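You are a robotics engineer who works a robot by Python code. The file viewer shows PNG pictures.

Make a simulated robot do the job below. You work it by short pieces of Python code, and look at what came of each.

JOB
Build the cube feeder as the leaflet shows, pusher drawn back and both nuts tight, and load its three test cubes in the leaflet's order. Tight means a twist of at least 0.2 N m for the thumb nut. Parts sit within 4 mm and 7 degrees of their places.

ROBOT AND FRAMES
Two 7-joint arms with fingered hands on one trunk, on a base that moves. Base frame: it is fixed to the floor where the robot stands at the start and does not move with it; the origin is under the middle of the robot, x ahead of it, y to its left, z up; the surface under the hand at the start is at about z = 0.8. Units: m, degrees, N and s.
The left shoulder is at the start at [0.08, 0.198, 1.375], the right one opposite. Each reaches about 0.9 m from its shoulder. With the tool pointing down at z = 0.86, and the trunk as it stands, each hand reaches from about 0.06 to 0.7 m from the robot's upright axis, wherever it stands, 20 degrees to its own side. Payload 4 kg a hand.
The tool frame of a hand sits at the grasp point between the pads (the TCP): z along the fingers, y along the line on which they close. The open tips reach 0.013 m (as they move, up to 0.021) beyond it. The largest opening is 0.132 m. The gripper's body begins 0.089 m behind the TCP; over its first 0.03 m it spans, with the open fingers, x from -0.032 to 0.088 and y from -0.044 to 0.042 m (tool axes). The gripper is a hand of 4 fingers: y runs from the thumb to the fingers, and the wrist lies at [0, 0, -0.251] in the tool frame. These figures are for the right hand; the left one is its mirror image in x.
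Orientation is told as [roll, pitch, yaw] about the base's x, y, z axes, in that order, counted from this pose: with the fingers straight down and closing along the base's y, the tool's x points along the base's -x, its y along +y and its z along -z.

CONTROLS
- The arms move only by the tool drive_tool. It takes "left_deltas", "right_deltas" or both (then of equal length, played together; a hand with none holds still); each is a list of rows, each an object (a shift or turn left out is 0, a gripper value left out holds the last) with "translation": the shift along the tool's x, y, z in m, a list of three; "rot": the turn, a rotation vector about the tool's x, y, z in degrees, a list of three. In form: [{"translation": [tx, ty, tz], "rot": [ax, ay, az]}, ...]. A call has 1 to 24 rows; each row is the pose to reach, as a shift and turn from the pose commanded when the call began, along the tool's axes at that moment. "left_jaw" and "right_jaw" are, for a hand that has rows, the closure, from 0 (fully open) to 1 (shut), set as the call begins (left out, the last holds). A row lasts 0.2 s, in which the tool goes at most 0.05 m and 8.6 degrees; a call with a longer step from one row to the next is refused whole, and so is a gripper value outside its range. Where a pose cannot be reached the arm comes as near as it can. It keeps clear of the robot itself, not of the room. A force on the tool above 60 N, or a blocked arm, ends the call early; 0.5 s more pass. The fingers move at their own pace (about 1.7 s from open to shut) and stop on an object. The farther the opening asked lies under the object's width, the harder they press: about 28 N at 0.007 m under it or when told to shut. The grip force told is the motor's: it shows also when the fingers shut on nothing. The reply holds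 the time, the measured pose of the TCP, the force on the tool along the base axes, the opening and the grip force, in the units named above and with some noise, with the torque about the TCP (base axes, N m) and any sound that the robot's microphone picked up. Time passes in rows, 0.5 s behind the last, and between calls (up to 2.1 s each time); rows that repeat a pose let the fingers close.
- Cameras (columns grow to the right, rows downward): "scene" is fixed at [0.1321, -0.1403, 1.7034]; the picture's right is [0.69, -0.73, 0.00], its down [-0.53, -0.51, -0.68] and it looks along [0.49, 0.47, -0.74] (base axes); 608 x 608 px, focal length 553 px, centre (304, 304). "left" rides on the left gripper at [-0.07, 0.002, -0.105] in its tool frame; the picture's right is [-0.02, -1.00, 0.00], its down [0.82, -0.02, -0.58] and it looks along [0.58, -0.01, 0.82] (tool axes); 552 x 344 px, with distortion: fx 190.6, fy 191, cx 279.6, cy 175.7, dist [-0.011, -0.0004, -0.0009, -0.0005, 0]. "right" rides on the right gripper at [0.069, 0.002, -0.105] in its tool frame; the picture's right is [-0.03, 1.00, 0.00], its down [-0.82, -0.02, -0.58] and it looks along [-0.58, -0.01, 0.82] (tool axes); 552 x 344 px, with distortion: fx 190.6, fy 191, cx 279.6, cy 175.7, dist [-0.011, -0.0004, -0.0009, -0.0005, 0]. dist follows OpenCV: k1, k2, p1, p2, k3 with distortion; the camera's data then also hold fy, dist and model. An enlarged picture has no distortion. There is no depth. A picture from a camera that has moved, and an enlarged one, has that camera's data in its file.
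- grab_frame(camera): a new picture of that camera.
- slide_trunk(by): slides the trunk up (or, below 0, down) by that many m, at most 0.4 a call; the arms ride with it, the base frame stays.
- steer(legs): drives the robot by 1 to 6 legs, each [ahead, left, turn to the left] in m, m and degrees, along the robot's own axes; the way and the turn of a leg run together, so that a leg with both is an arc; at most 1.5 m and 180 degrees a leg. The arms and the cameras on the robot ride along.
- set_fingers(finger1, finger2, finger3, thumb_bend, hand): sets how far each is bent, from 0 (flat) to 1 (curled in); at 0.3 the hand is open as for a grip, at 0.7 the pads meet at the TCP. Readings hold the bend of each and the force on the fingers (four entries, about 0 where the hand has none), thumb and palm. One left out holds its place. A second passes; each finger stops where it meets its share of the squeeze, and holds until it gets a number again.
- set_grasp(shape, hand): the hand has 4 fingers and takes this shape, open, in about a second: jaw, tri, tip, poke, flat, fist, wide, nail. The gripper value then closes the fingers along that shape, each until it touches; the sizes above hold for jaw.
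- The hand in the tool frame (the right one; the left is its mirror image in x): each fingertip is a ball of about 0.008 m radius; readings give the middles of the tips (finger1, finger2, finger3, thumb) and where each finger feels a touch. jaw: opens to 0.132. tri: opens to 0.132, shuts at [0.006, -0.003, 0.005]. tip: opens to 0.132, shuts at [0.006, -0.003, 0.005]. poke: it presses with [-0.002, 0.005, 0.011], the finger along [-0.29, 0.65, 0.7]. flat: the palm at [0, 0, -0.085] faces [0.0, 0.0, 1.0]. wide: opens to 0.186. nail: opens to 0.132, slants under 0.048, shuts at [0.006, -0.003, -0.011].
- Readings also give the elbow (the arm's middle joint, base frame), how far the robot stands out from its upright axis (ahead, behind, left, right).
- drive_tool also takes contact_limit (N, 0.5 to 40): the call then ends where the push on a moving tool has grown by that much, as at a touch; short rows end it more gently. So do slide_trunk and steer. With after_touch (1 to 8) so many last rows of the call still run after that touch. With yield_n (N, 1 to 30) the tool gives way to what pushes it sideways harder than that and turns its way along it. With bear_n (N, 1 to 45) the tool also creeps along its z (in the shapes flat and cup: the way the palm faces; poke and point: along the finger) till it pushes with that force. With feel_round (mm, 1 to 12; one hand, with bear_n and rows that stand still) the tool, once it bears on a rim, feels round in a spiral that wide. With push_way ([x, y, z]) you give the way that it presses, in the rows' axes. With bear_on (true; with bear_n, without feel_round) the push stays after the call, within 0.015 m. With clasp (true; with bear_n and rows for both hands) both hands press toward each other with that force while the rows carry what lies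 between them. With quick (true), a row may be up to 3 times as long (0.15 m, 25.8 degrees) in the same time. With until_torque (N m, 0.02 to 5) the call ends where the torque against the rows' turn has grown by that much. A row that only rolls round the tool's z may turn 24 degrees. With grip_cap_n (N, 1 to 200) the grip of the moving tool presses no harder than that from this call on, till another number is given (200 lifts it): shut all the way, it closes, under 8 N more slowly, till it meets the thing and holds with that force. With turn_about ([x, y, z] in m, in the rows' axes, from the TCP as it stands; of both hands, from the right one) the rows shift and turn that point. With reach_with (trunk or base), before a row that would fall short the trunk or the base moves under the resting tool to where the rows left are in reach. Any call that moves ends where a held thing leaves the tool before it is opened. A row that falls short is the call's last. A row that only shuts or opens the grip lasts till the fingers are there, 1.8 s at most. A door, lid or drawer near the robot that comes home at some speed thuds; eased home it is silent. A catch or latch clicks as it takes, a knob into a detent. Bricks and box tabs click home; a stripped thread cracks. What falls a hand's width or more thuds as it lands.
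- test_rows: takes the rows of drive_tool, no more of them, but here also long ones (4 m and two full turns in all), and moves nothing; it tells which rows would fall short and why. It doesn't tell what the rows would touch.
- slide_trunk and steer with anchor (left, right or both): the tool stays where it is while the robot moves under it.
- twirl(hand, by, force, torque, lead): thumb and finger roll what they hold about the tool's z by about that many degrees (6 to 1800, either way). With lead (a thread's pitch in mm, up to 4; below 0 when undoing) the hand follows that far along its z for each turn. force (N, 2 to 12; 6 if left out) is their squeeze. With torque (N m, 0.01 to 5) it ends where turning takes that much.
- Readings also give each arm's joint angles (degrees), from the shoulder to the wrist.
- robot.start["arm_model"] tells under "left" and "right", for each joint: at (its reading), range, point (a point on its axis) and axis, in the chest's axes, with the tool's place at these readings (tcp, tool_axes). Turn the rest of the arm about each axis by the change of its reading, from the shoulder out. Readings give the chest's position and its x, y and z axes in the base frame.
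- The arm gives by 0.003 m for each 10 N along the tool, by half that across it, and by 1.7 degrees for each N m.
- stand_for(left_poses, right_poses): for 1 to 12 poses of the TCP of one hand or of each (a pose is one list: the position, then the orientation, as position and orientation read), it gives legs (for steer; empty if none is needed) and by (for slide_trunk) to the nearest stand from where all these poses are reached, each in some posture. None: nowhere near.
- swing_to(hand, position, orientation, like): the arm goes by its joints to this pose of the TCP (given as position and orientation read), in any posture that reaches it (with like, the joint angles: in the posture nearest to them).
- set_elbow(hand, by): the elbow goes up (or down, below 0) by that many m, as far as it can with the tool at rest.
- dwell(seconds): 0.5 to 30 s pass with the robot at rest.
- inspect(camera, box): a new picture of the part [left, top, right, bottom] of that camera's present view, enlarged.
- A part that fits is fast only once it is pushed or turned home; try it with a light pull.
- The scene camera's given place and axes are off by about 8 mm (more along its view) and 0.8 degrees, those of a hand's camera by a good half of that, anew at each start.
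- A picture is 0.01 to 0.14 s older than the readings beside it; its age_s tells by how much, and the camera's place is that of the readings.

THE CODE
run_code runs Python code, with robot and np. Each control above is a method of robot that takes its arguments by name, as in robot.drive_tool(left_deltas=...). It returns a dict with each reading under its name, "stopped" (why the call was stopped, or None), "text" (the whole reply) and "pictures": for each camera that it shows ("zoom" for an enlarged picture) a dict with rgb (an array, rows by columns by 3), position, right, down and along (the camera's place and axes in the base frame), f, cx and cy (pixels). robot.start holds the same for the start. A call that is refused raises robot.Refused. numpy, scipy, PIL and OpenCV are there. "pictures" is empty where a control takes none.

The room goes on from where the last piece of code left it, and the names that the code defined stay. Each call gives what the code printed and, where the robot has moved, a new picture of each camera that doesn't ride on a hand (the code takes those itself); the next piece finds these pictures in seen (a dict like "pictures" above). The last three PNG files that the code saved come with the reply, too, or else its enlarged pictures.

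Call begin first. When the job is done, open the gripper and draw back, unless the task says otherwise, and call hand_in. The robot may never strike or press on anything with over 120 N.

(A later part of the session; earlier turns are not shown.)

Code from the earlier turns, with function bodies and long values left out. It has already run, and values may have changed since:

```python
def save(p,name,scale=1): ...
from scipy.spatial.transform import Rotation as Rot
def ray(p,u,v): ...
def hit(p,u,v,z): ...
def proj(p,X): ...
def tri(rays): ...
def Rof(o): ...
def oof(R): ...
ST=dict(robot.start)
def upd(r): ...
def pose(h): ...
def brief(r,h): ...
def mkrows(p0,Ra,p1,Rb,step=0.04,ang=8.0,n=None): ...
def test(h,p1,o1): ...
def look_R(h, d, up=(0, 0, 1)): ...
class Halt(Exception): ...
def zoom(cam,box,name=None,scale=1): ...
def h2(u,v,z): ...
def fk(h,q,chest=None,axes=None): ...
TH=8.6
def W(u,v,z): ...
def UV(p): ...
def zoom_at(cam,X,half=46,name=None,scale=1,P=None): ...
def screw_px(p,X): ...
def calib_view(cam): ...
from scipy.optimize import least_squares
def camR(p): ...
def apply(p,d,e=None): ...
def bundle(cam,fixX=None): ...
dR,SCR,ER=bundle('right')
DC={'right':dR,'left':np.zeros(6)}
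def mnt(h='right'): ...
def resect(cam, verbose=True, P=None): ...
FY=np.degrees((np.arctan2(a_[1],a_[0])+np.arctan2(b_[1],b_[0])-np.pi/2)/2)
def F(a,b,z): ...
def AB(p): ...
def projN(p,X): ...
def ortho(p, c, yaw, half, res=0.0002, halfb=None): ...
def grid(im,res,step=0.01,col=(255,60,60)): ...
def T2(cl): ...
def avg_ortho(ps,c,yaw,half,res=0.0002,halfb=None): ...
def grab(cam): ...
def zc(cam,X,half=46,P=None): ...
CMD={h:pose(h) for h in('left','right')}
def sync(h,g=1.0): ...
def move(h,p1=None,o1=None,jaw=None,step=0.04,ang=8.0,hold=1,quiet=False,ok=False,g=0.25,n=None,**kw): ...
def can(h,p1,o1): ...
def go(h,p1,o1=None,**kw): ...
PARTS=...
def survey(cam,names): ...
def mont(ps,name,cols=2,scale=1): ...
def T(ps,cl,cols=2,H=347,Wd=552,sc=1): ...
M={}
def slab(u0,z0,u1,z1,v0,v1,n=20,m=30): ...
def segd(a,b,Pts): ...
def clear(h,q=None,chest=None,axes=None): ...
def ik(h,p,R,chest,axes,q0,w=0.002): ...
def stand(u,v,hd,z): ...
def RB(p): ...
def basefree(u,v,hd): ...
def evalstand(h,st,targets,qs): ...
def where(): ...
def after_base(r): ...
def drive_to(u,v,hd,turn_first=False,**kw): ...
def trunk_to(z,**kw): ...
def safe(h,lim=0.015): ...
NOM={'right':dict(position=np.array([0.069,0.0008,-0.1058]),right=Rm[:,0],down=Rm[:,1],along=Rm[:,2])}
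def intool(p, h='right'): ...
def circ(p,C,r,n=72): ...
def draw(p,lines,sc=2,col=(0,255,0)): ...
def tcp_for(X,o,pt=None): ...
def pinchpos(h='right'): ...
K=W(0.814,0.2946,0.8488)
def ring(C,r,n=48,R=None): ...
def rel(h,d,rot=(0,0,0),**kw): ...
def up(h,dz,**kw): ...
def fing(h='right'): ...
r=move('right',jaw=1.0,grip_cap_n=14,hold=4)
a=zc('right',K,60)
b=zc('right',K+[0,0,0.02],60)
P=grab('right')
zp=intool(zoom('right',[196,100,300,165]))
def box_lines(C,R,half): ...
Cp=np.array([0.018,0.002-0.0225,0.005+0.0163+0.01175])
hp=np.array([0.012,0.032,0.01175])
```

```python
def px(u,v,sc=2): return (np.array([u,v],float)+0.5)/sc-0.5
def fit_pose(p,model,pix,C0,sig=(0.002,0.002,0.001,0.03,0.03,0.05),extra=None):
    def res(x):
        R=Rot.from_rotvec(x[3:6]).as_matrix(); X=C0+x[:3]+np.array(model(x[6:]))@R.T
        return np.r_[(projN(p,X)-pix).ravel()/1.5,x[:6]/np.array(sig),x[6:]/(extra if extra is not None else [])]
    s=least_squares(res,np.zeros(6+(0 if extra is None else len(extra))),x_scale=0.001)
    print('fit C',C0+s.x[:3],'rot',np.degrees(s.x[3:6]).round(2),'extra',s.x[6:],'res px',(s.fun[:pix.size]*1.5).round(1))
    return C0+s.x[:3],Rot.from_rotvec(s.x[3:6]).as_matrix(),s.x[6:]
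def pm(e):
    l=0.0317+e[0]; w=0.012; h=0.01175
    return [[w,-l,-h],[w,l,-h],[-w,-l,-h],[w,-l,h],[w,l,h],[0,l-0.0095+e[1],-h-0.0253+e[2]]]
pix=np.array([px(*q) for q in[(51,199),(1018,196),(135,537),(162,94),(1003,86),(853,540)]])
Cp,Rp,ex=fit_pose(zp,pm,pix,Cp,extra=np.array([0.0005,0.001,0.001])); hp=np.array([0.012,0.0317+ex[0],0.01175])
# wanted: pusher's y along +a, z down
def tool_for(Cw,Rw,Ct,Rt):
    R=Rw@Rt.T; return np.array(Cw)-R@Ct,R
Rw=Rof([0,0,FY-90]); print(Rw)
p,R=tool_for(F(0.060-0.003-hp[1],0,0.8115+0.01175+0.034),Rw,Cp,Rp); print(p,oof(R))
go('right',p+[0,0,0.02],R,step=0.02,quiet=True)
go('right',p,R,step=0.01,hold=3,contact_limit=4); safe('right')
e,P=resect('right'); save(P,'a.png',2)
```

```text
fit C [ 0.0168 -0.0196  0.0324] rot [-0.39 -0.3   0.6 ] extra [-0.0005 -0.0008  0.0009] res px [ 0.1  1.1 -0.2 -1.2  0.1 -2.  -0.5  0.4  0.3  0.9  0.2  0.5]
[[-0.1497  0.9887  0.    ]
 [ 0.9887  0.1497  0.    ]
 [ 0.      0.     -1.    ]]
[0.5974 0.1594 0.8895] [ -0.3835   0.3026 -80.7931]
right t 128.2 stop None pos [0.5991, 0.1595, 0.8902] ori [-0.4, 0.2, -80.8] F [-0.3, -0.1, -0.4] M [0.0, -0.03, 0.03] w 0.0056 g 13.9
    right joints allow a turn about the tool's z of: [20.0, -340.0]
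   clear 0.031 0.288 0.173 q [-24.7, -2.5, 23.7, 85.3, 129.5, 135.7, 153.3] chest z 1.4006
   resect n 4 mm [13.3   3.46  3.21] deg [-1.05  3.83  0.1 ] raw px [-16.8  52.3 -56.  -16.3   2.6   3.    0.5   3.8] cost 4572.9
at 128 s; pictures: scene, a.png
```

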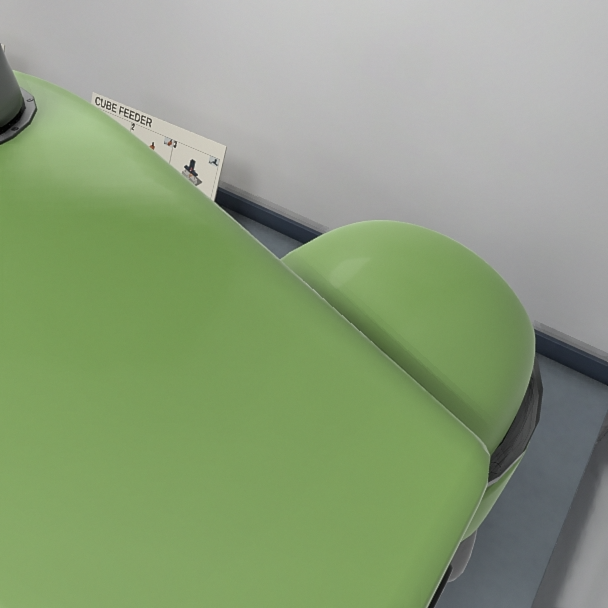

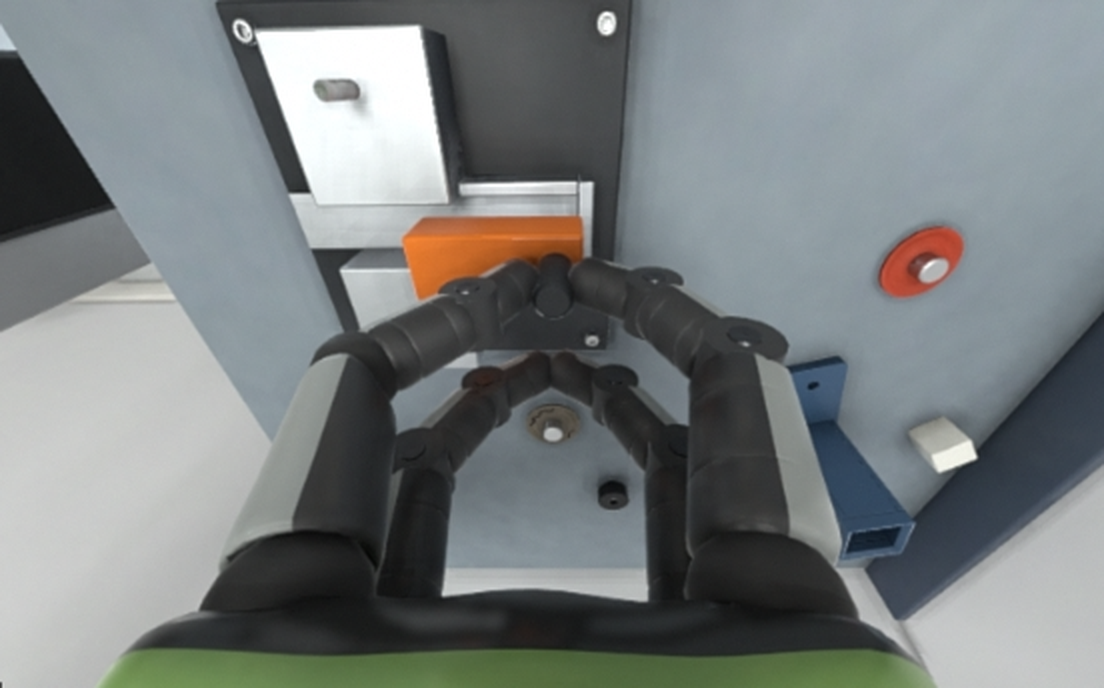

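```python
def resect(cam,verbose=True,P=None,skip=()):
    if P is None: P=robot.grab_frame(camera=cam)['pictures'][cam]
    obs=[]
    for i,X in enumerate(SCR):
        if i in skip: continue
        u,v=proj(apply(P,DC[cam]),X)
        if not(10<u<542 and 8<v<336): continue
        p=zoom_at(cam,X,46,P=apply(P,DC[cam])); pc=apply(p,DC[cam]); c=screw_px(pc,X)
        if c is not None and np.linalg.norm(c-proj(pc,X))/pc['f']*np.linalg.norm(X-pc['position'])<0.003: obs.append((i,p,c))
    def res(e):
        out=[]
        for i,p,c in obs: out+=list((proj(apply(p,DC[cam],e),SCR[i])-c)/0.6)
        return np.r_[out,e[:3]/0.001,e[3:]/0.002]
    s=least_squares(res,np.zeros(6),x_scale=0.001)
    if verbose: print('   resect',[o[0] for o in obs],'mm',(s.x[:3]*1e3).round(2),'deg',np.degrees(s.x[3:]).round(2),'cost',round(2*s.cost,1))
    return s.x,P
def true_tool(cam,P,e):
    Pc=apply(P,DC[cam],e); m=apply(NOM[cam],DC[cam]); R=camR(Pc)@camR(m).T; return Pc['position']-R@m['position'],R
def rect(a0,a1,b0,b1,z): return [F(a0,b0,z),F(a1,b0,z),F(a1,b1,z),F(a0,b1,z),F(a0,b0,z)]
FIX=[rect(-0.048,0.008,0.014,0.070,0.837),rect(-0.048,0.008,-0.014,-0.070,0.837),rect(0.06,0.066,-0.019,0.019,0.8255),rect(0.008,0.06,0.014,0.019,0.8235),rect(0.008,0.06,-0.014,-0.019,0.8235),ring(F(-0.02,0.053,0.858),0.0025),ring(F(-0.02,-0.053,0.858),0.0025)]
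def zr(cam,X,half,P,e): return apply(zoom_at(cam,X,half,P=apply(P,DC[cam])),DC[cam],e)
e,P=resect('right'); pt,Rt=true_tool('right',P,e); print(pt,oof(Rt),CMD['right'][0])
print('pusher centre',AB(pt+Rt@Cp),oof(Rt@Rp))
z=zr('right',F(0.02,0.01,0.83),85,P,e); save({'rgb':draw(z,FIX+box_lines(pt+Rt@Cp,Rt@Rp,hp))},'a.png')
```

```text
resect [2, 3] mm [ 0.25 -0.23  0.68] deg [-0.02 -0.02 -0.05] cost 0.9
[0.6007 0.159  0.8894] [ -0.3922   0.2098 -80.8282] [0.5978 0.1594 0.8897]
pusher centre [ 0.029  -0.0009  0.8572] [ -0.0078  -0.0929 -81.4245]
at 128 s; pictures: a.png
```

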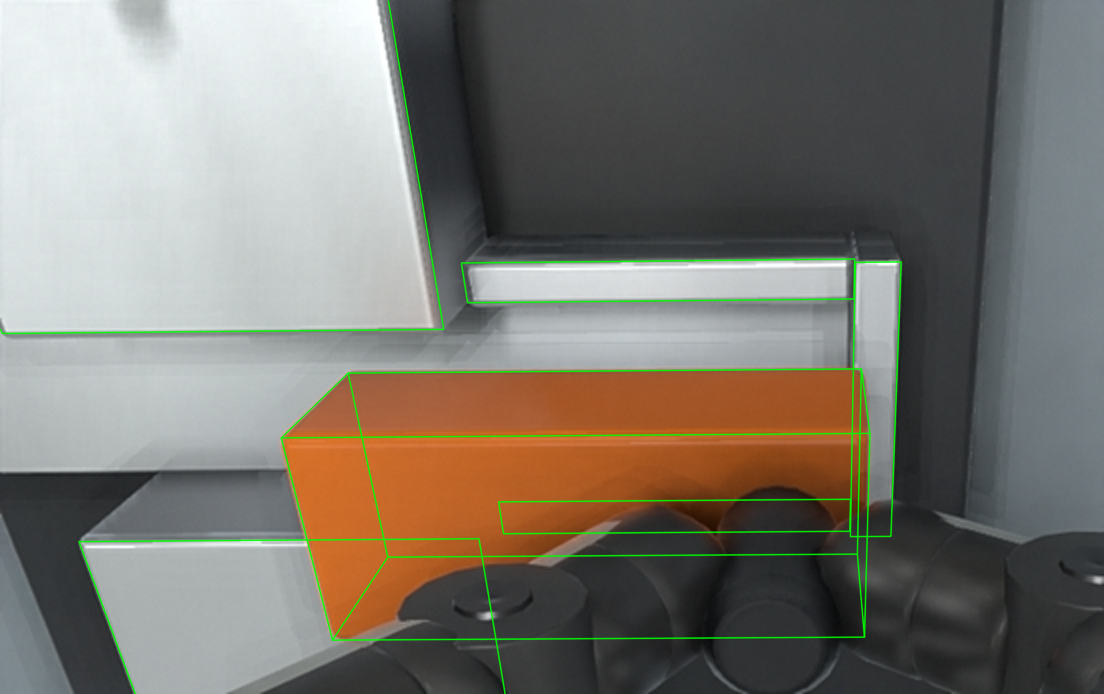

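```python
def dF(a,b,z): return F(a,b,0)-F(0,0,0)+[0,0,z]
def shift(h,d,**kw): 
    kw.setdefault('g',0.0); return move(h,CMD[h][0]+np.array(d),**kw)
def chk_p(name='a.png'):
    e,P=resect('right'); pt,Rt=true_tool('right',P,e); c=AB(pt+Rt@Cp); print('pusher centre',c,oof(Rt@Rp))
    z=zr('right',F(0.02,0.01,0.83),85,P,e); save({'rgb':draw(z,FIX+box_lines(pt+Rt@Cp,Rt@Rp,hp))},name); return c
shift('right',dF(-0.0035,0.0009,-0.005),step=0.005,hold=3); c=chk_p()
shift('right',dF(0.0255-c[0],-c[1],0),hold=1,quiet=True)
shift('right',dF(0,0,-0.013),step=0.003,hold=3,contact_limit=3); c=chk_p()
```

```text
right t 129.3 stop None pos [0.5936, 0.1603, 0.885] ori [-0.4, 0.2, -80.8] F [-0.3, -0.3, -1.1] M [-0.04, -0.01, 0.02] w 0.0056 g 13.6
    right joints allow a turn about the tool's z of: [20.0, -340.0]
   resect [2, 3] mm [ 0.07 -0.16 -0.58] deg [ 0.01  0.   -0.02] cost 0.4
pusher centre [0.0243 0.0002 0.8518] [  0.0396  -0.137  -81.3983]
right t 131.6 stop None pos [0.5957, 0.1596, 0.8715] ori [-0.4, 0.2, -80.8] F [0.7, 0.0, -1.0] M [-0.03, 0.01, 0.0] w 0.0056 g 14.4
    right joints allow a turn about the tool's z of: [10.0, -340.0]
   resect [2, 3] mm [ 0.76  0.01 -0.23] deg [ 0.02 -0.03 -0.07] cost 1.1
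pusher centre [ 0.0249 -0.0003  0.8389] [  0.0956  -0.0811 -81.4857]
at 132 s; pictures: scene, a.png
```

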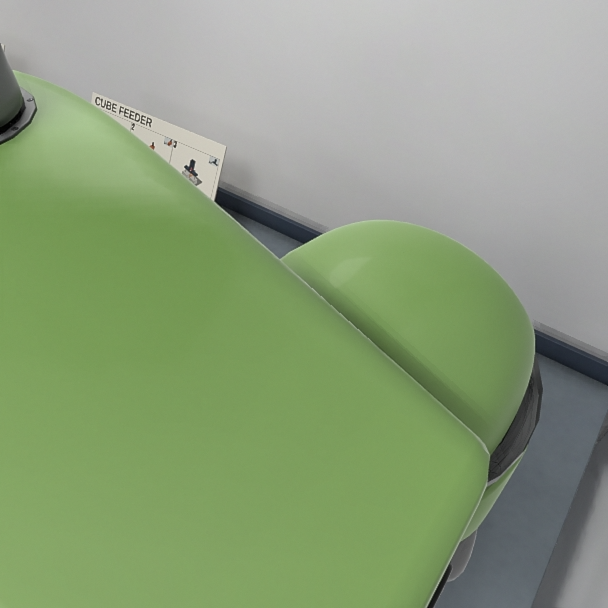

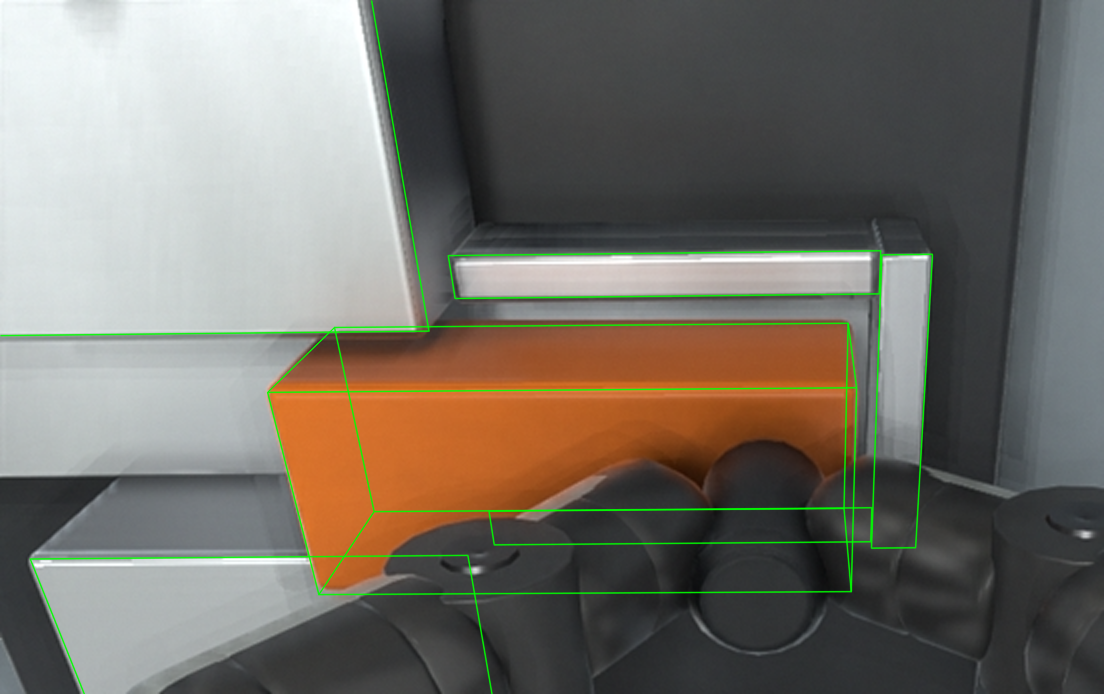

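```python
shift('right',dF(0.0005,0.0002,-0.012),step=0.003,hold=1,contact_limit=3)
r=shift('right',dF(0,0,-0.007),step=0.001,hold=0,contact_limit=2.5,ok=True)
r=upd(robot.dwell(seconds=0.6)); print(r['right_contact_force'],r.get('right_mean force')); c=chk_p(); safe('right')
```

```text
right t 133.2 stop None pos [0.5947, 0.1594, 0.8597] ori [-0.4, 0.2, -80.8] F [0.0, -0.1, -0.2] M [-0.03, -0.02, 0.0] w 0.0056 g 13.8
    right joints allow a turn about the tool's z of: [10.0, -340.0]
right t 134.8 stop stopped in row 5 (right hand): the force on the tool changed by as much as was asked; the commanded pose now lies on the row's line, as far along as the tool got pos [0.595, 0.1597, 0.8585] ori [-0.4, 0.2, -80.8] F [-0.5, -0.2, 0.1] M [-0.02, -0.02, -0.02] w 0.0057 g 14.1
    right joints allow a turn about the tool's z of: [10.0, -340.0] | stopped in row 5 (right hand): the force on the tool changed by as much as was asked; the commanded pose now lies on the row's line, as far along as the tool got
[-1.1, 0.2, -0.7] [0.07, -0.12, -0.21]
   resect [2] mm [-0.24 -0.47 -0.08] deg [-0.02  0.01 -0.  ] cost 0.3
pusher centre [0.026  0.0006 0.825 ] [  0.0422  -0.1608 -81.3899]
   clear 0.034 0.291 0.175 q [-25.1, -1.2, 18.7, 83.9, 135.2, 127.2, 159.3] chest z 1.4006
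at 135 s; pictures: scene, a.png
```

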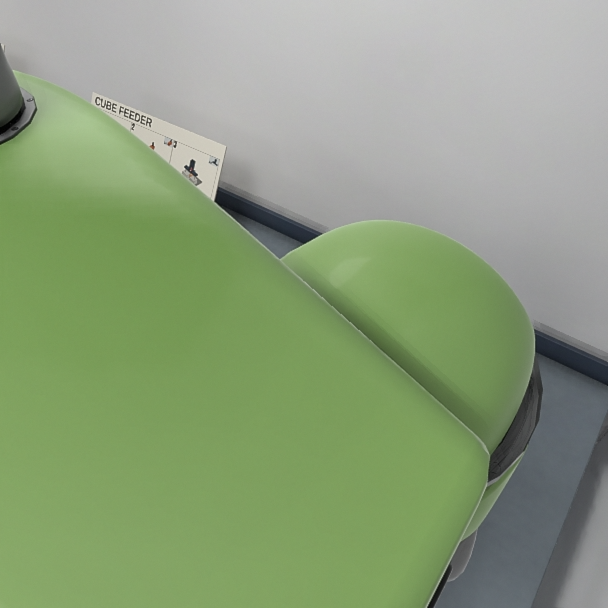

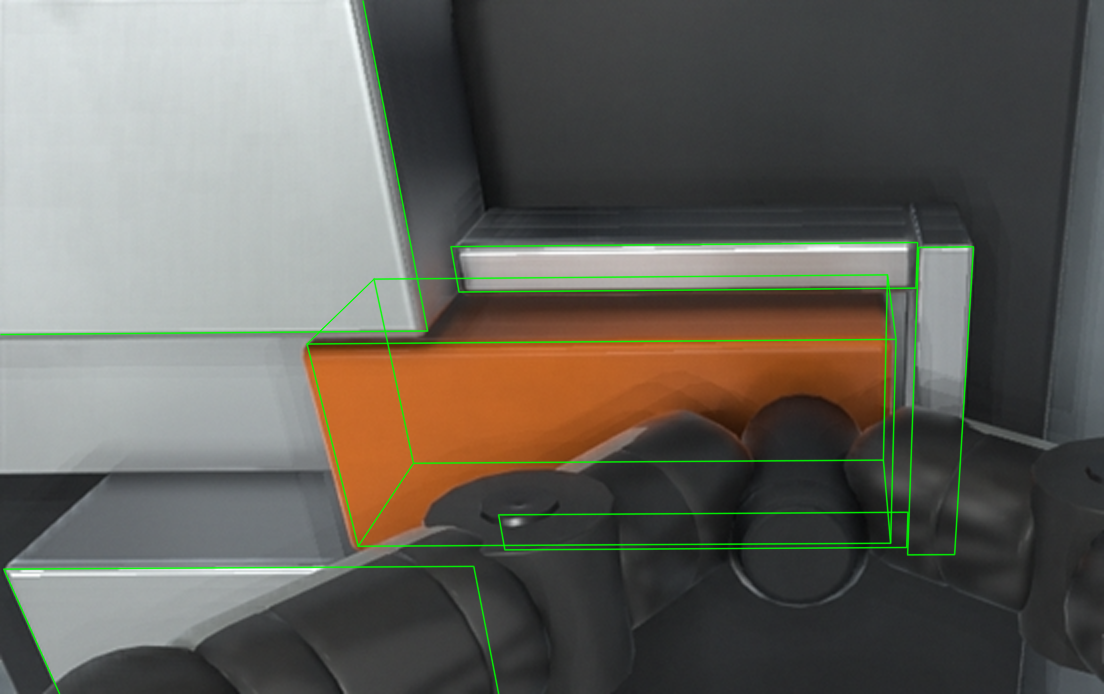

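```python
r=shift('right',dF(0.005,0,0),step=0.001,hold=0,contact_limit=2.5,ok=True)
r=upd(robot.dwell(seconds=0.6)); print(r.get('right_mean force')); c=chk_p('b.png')
move('right',jaw=0.72,hold=4,g=0); fing()
up('right',0.05,step=0.01,hold=2)
e,P=resect('right'); z=zr('right',F(0.02,0.0,0.83),70,P,e); save({'rgb':draw(z,FIX+[rect(0.06-0.0625,0.06,-0.012,0.012,0.8355)])},'a.png')
```

```text
right t 137.0 stop stopped in row 5 (right hand): the force on the tool changed by as much as was asked; the commanded pose now lies on the row's line, as far along as the tool got pos [0.598, 0.1607, 0.8578] ori [-0.4, 0.2, -80.8] F [-0.7, -0.9, 1.8] M [0.01, -0.03, -0.01] w 0.0055 g 14.3
    right joints allow a turn about the tool's z of: [10.0, -340.0] | stopped in row 5 (right hand): the force on the tool changed by as much as was asked; the commanded pose now lies on the row's line, as far along as the tool got
[-0.62, -0.58, 1.5]
   resect [2] mm [ 0.4  -0.39 -0.01] deg [-0.01 -0.01 -0.  ] cost 0.3
pusher centre [0.0292 0.0006 0.826 ] [  0.0157  -0.0843 -81.3164]
right t 139.8 stop None pos [0.5982, 0.1608, 0.8574] ori [-0.4, 0.2, -80.8] F [-0.8, 0.1, 0.2] M [0.04, -0.02, 0.02] w 0.0367 g 0.1
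    right joints allow a turn about the tool's z of: [10.0, -340.0]
   fingers [0.0, 0.0, 0.0, 0.1, 0.0, 0.0] [0.59, 0.59, 0.59, 0.59] [[0.0179, 0.0266, 0.0052], [-0.0185, 0.0257, 0.005], [-0.0176, -0.026, 0.0053], [0.0186, -0.0259, 0.0052]] w 0.0367 g 0.1
right t 141.7 stop None pos [0.5995, 0.1615, 0.9081] ori [-0.4, 0.2, -80.8] F [-0.2, -0.1, 0.7] M [-0.01, 0.0, 0.01] w 0.0367 g 0.1
    right joints allow a turn about the tool's z of: [20.0, -340.0]
   resect [2, 3] mm [ 0.32 -1.   -0.35] deg [-0.04 -0.01 -0.  ] cost 1.4
at 142 s; pictures: scene, b.png, a.png
```

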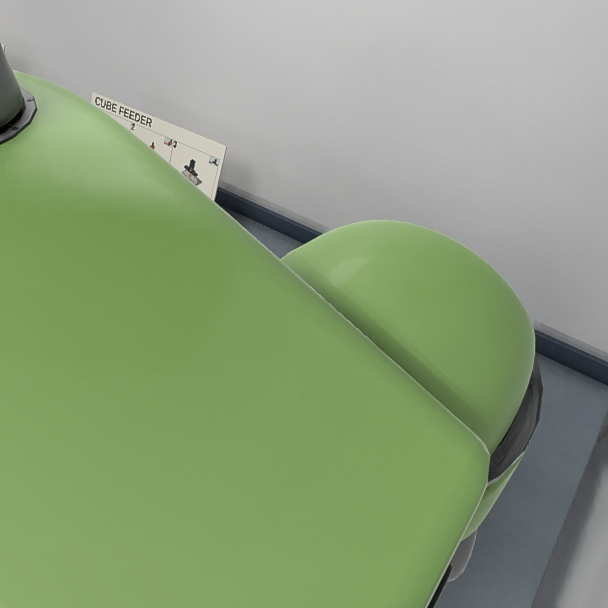

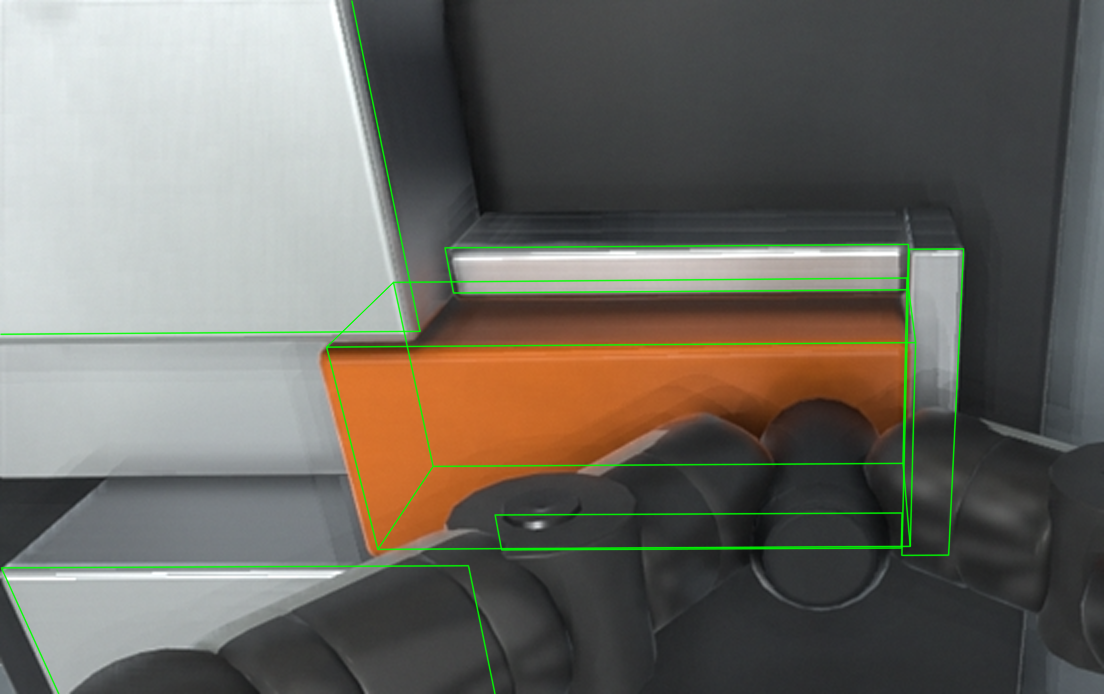

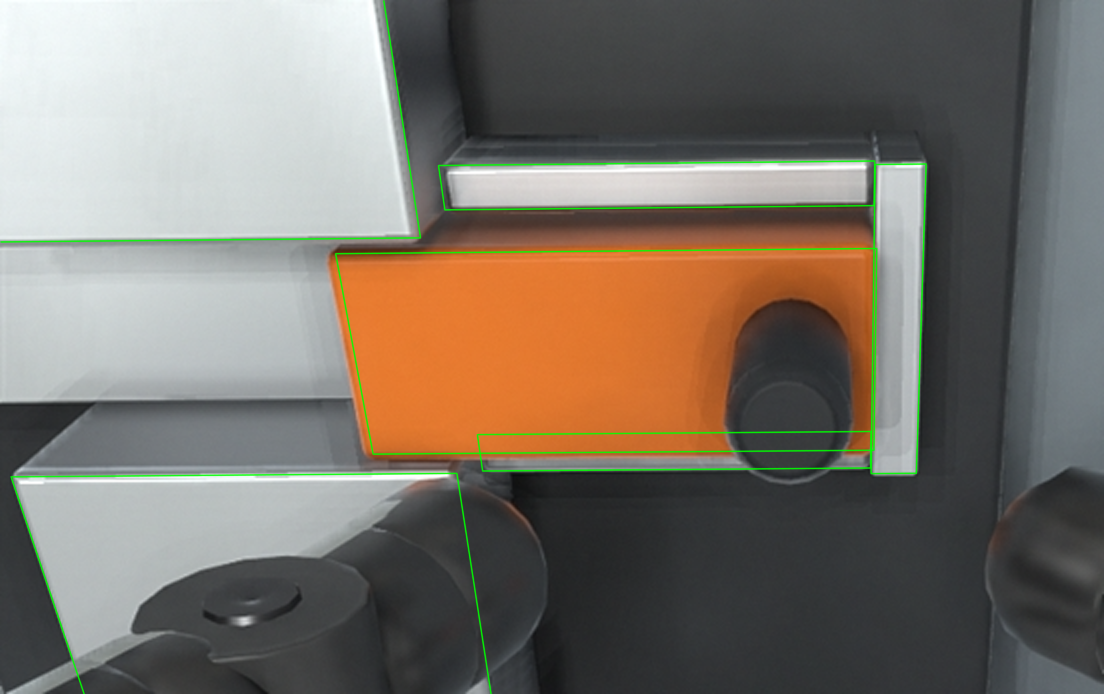

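```python
go('right',W(0.62,0.02,0.97),step=0.02,quiet=True)
go('right',W(0.68,-0.03,0.97),(0,0,TH+15.6),quiet=True); safe('right')
upd(robot.set_grasp(shape='jaw',hand='right'))
MC=(M['holeR']+M['holeL'])/2; print(UV(MC))
o=(0,0,TH+15.6)
go('right',[MC[0],MC[1],0.93],o,jaw=0.5,step=0.025,hold=4); safe('right')
P=grab('right'); z=zc('right',MC+[0,0,0.04],80,P); save(z,'a.png',2); save(P,'b.png',2)
```

```text
clear 0.179 0.224 0.174 q [-8.8, -8.9, 56.1, 61.2, 127.0, 139.1, 29.6] chest z 1.4129
[ 0.7971 -0.0755  0.8083]
right t 149.8 stop None pos [0.8007, 0.0438, 0.9307] ori [0.3, 0.1, 24.4] F [0.3, 0.5, 0.6] M [-0.01, 0.0, -0.03] w 0.066 g 0.0
    right joints allow a turn about the tool's z of: [130.0, -210.0]
   clear 0.244 0.106 0.178 q [-2.1, 24.9, 29.4, 40.8, 141.1, 117.0, 37.1] chest z 1.4124
at 150 s; pictures: scene, a.png, b.png
```

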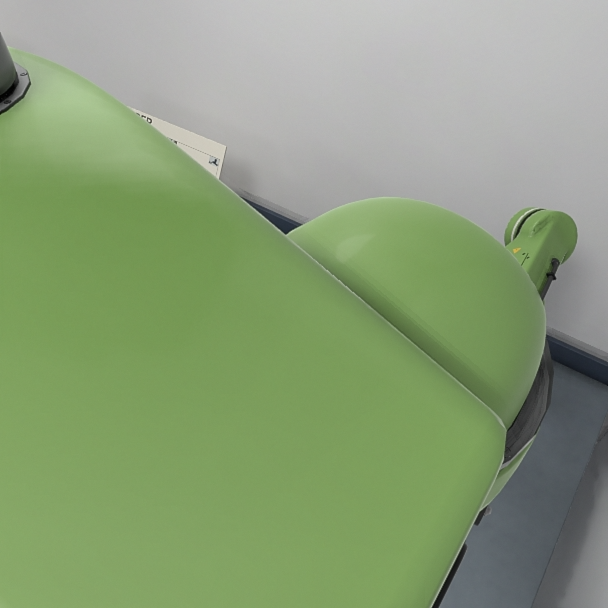

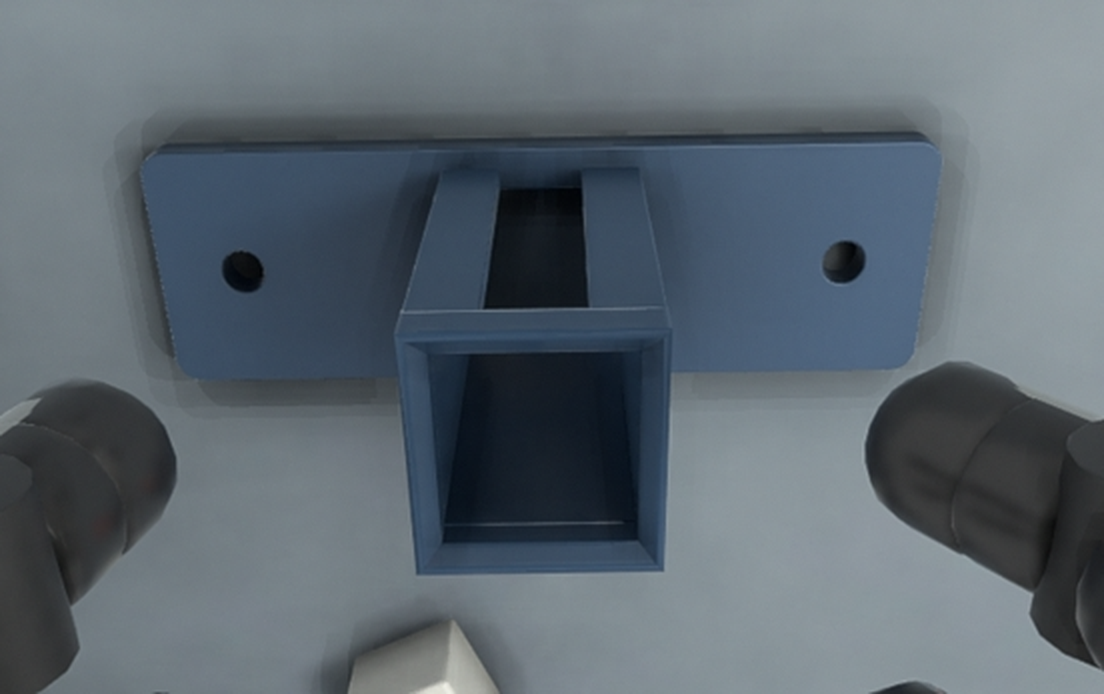

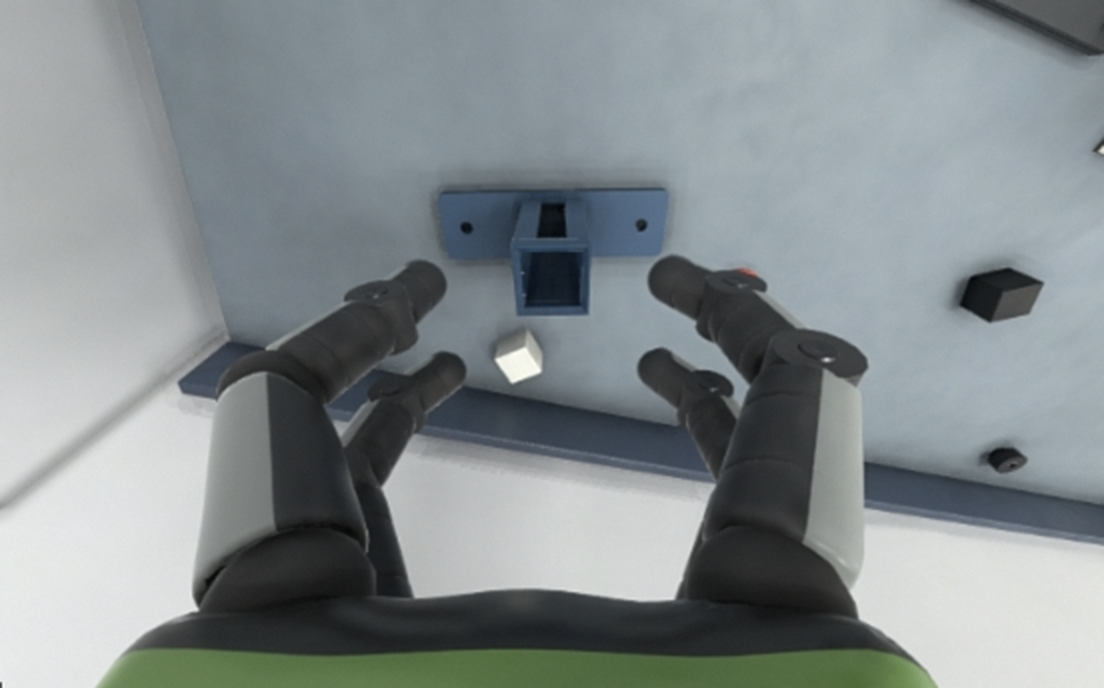

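```python
def mm_(e):
    w=0.0163+e[0]; H=0.0775+e[1]
    return [[0,-0.053,0],[0,0.053,0],[w,-w,-H],[w,w,-H],[-w,-w,-H],[-w,w,-H],[w,-w,0],[w,w,0]]
zt=intool(z)
pix=np.array([px(*q) for q in[(243,271),(844,261),(395,334),(673,330),(416,575),(664,572),(441,170),(639,167)]])
Cm,Rm_,ex=fit_pose(zt,mm_,pix,np.array([0,0,0.122]),sig=(0.004,0.004,0.003,0.01,0.01,0.05),extra=np.array([0.0005,0.002]))
MW,MH=0.0163+ex[0],0.0775+ex[1]
print('inner',[hit(zt,*px(*q),Cm[2]-MH+0.004)-Cm for q in[(430,353),(641,350),(441,541),(638,540)]])
top=Cm+Rm_@[0,0,-MH]; print(top)
rz=np.degrees(Rot.from_matrix(Rm_).as_rotvec()[2])
rel('right',[top[0]-0.0003,top[1]+0.0005,top[2]+0.011-0.005],[0,0,rz],step=0.008,hold=3,contact_limit=4,g=0)
z=zc('right',MC+[0,0,0.05],100); save(z,'a.png',2)
```

```text
fit C [-0.0004 -0.0009  0.1234] rot [ 0.23 -0.12  0.36] extra [0.0003 0.0005] res px [-0.6  0.3  0.4  0.6 -0.1  0.2 -0.4  0.1  0.4 -0.  -0.1 -0.3  0.4 -0.4  0.2 -0.5]
inner [array([ 0.013 , -0.0126, -0.074 ]), array([ 0.0128,  0.0136, -0.074 ]), array([-0.0135, -0.0133, -0.074 ]), array([-0.0139,  0.0135, -0.074 ])]
[-0.0003 -0.0006  0.0454]
right t 152.6 stop None pos [0.8014, 0.046, 0.8791] ori [0.1, 0.2, 23.8] F [-0.7, -0.4, -0.4] M [0.0, -0.05, 0.01] w 0.066 g 0.0
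    right joints allow a turn about the tool's z of: [130.0, -220.0]
at 153 s; pictures: scene, a.png
```

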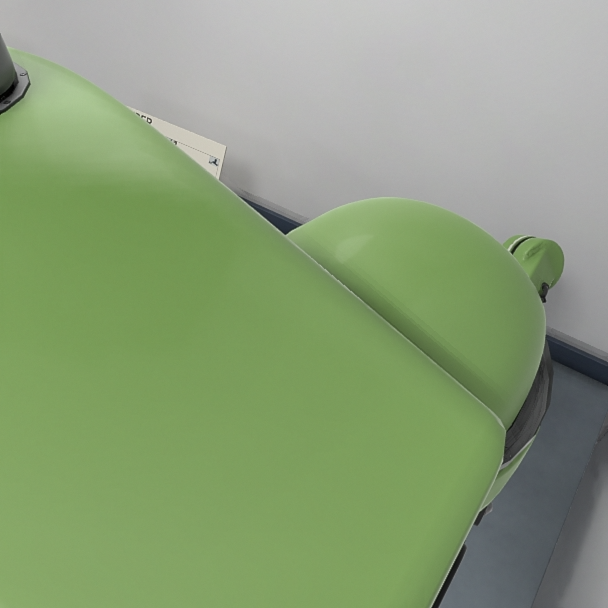

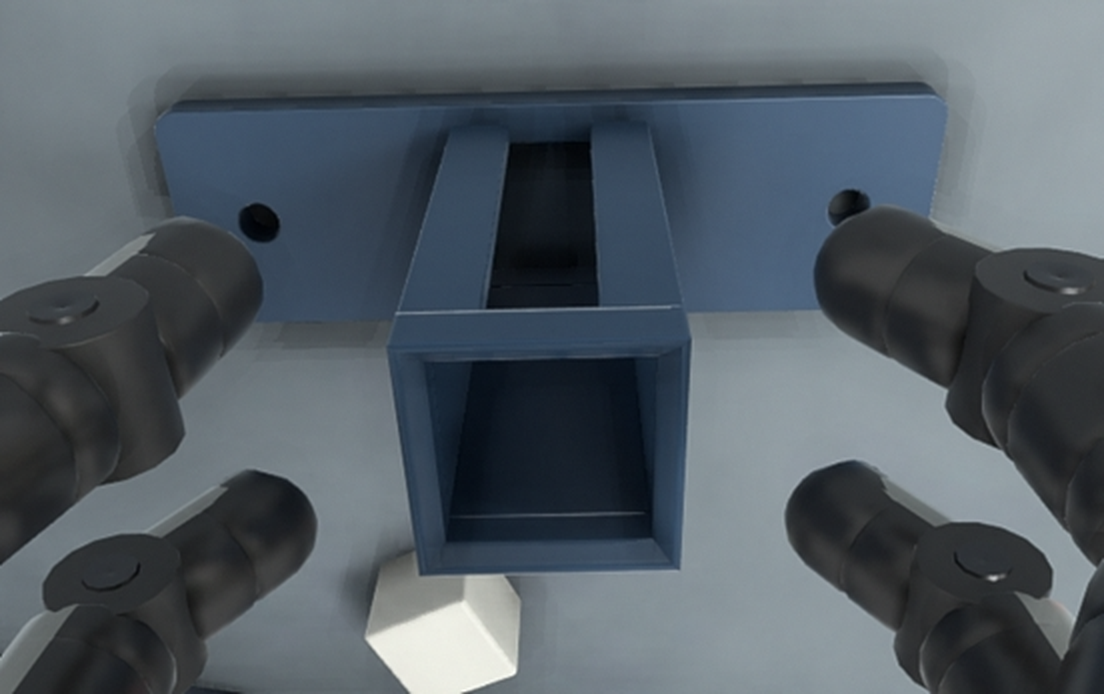

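```python
pix=np.array([px(*q) for q in[(259,222),(849,208),(388,348),(692,341),(420,576),(681,570),(449,127),(648,123)]])
def mm2(e): return mm_([MW-0.0163,MH-0.0775])
Cm,Rm_,_=fit_pose(intool(z),mm2,pix,np.array([0,0,0.072]),sig=(0.004,0.004,0.003,0.02,0.02,0.05))
top=Cm+Rm_@[0,0,-MH]; print(top)
if abs(top[0]-0.0003)>0.0006: rel('right',[top[0]-0.0003,0,0],g=0,quiet=True)
move('right',jaw=0.70,hold=2,g=0,quiet=True)
r=move('right',jaw=0.86,grip_cap_n=20,hold=5,g=0); fing(); print(r.get('right_touch'))
up('right',0.025,step=0.005,hold=3); fing(); print(ST.get('right_mean force'))
z=intool(zoom('right',[176,95,376,219])); save(z,'a.png',2)
```

```text
fit C [ 0.0001 -0.0008  0.0719] rot [ 0.3  -0.09 -0.16] extra [] res px [-0.3  0.8 -0.3  0.7  0.2 -0.2 -0.3 -0.1  0.4  0.2 -0.4  0.5  1.3 -0.7 -0.5 -1.1]
[ 0.0002 -0.0004 -0.0061]
right t 156.0 stop None pos [0.8014, 0.046, 0.8788] ori [0.1, 0.2, 23.8] F [-0.5, 0.7, -0.2] M [-0.04, 0.0, 0.01] w 0.023 g 17.8
    right joints allow a turn about the tool's z of: [130.0, -220.0]
   fingers [14.8, 9.0, 12.4, 0.0, 10.5, 0.0] [0.68, 0.71, 0.69, 0.64] [[0.0181, 0.0129, 0.0016], [-0.0183, 0.0095, 0.0013], [-0.0185, -0.0118, 0.002], [0.0199, -0.0126, 0.0022]] w 0.023 g 17.8
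[[0.015, 0.0097, 0.0016], [-0.0148, 0.005, 0.001], [-0.0146, -0.0088, 0.0029], [0.0176, -0.0099, -0.0002]]
right t 157.9 stop None pos [0.8013, 0.0435, 0.9032] ori [0.1, 0.2, 23.8] F [0.3, -0.6, -0.4] M [0.03, -0.02, -0.03] w 0.0227 g 17.3
    right joints allow a turn about the tool's z of: [130.0, -220.0]
   fingers [15.3, 9.1, 12.6, 0.0, 10.5, 0.0] [0.68, 0.71, 0.69, 0.64] [[0.0181, 0.0129, 0.0016], [-0.0183, 0.0095, 0.0013], [-0.0185, -0.0118, 0.002], [0.0199, -0.0126, 0.0022]] w 0.0227 g 17.3
[-0.13, -0.01, -0.75]
at 158 s; pictures: scene, a.png
```

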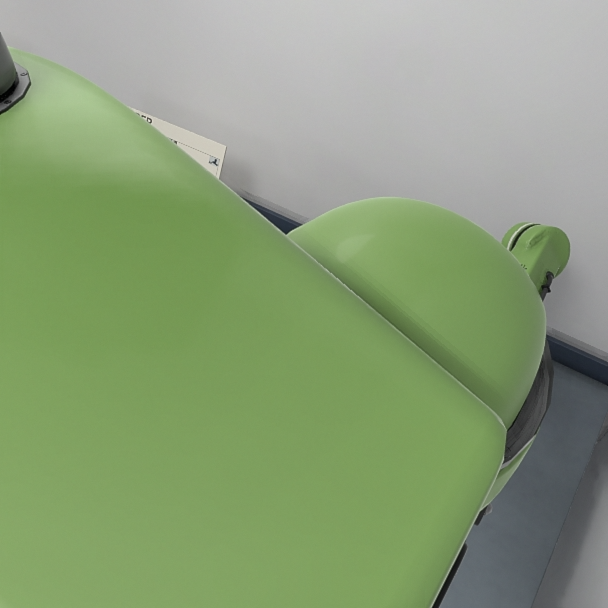

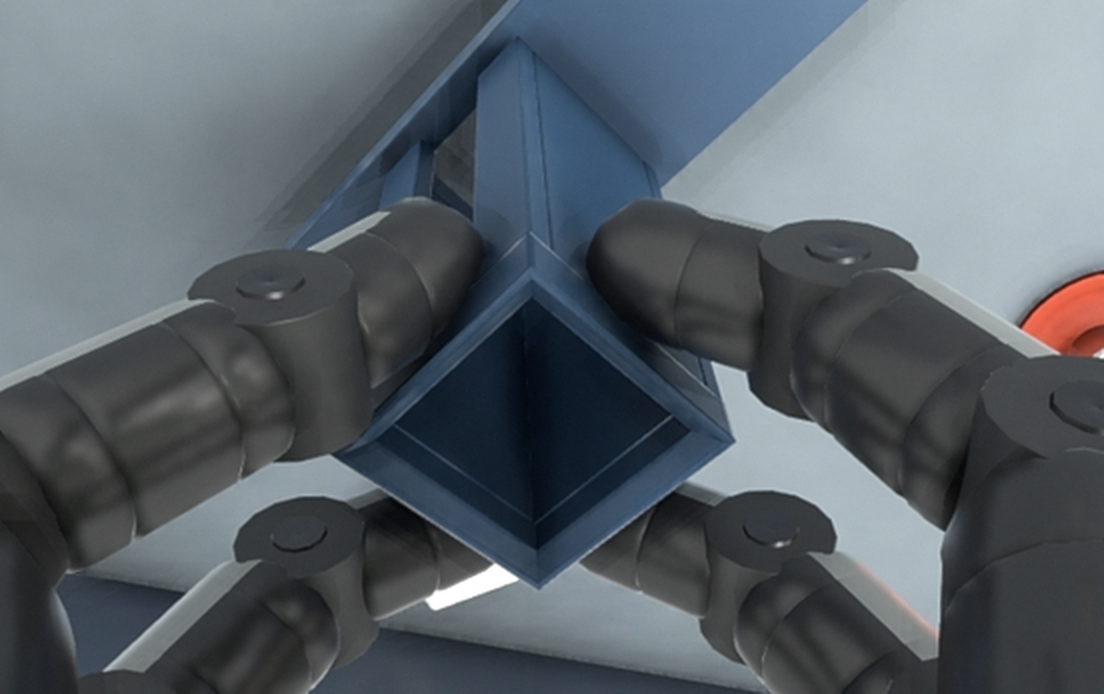

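```python
up('right',0.03,step=0.008,hold=3); fing()
P=grab('right'); save(P,'b.png',2)
z=intool(zoom('right',[190,55,370,167])); save(z,'a.png',2)
z2=intool(zoom('right',[190,110,370,222])); save(z2,'c.png',2)
print(UV(hit(P,*proj(P,PARTS['white']),0.812)))
```

```text
right t 159.8 stop None pos [0.8007, 0.0441, 0.9321] ori [0.1, 0.2, 23.8] F [0.7, -0.4, -1.7] M [-0.01, 0.02, -0.01] w 0.0221 g 14.3
    right joints allow a turn about the tool's z of: [140.0, -210.0]
   fingers [12.4, 7.1, 10.5, 0.0, 8.4, 0.1] [0.68, 0.7, 0.69, 0.64] [[0.018, 0.0136, 0.0023], [-0.0186, 0.0102, 0.0014], [-0.0185, -0.0118, 0.002], [0.0183, -0.0136, 0.0032]] w 0.0221 g 14.3
[ 0.897 -0.089  0.812]
at 160 s; pictures: scene, b.png, a.png, c.png
```

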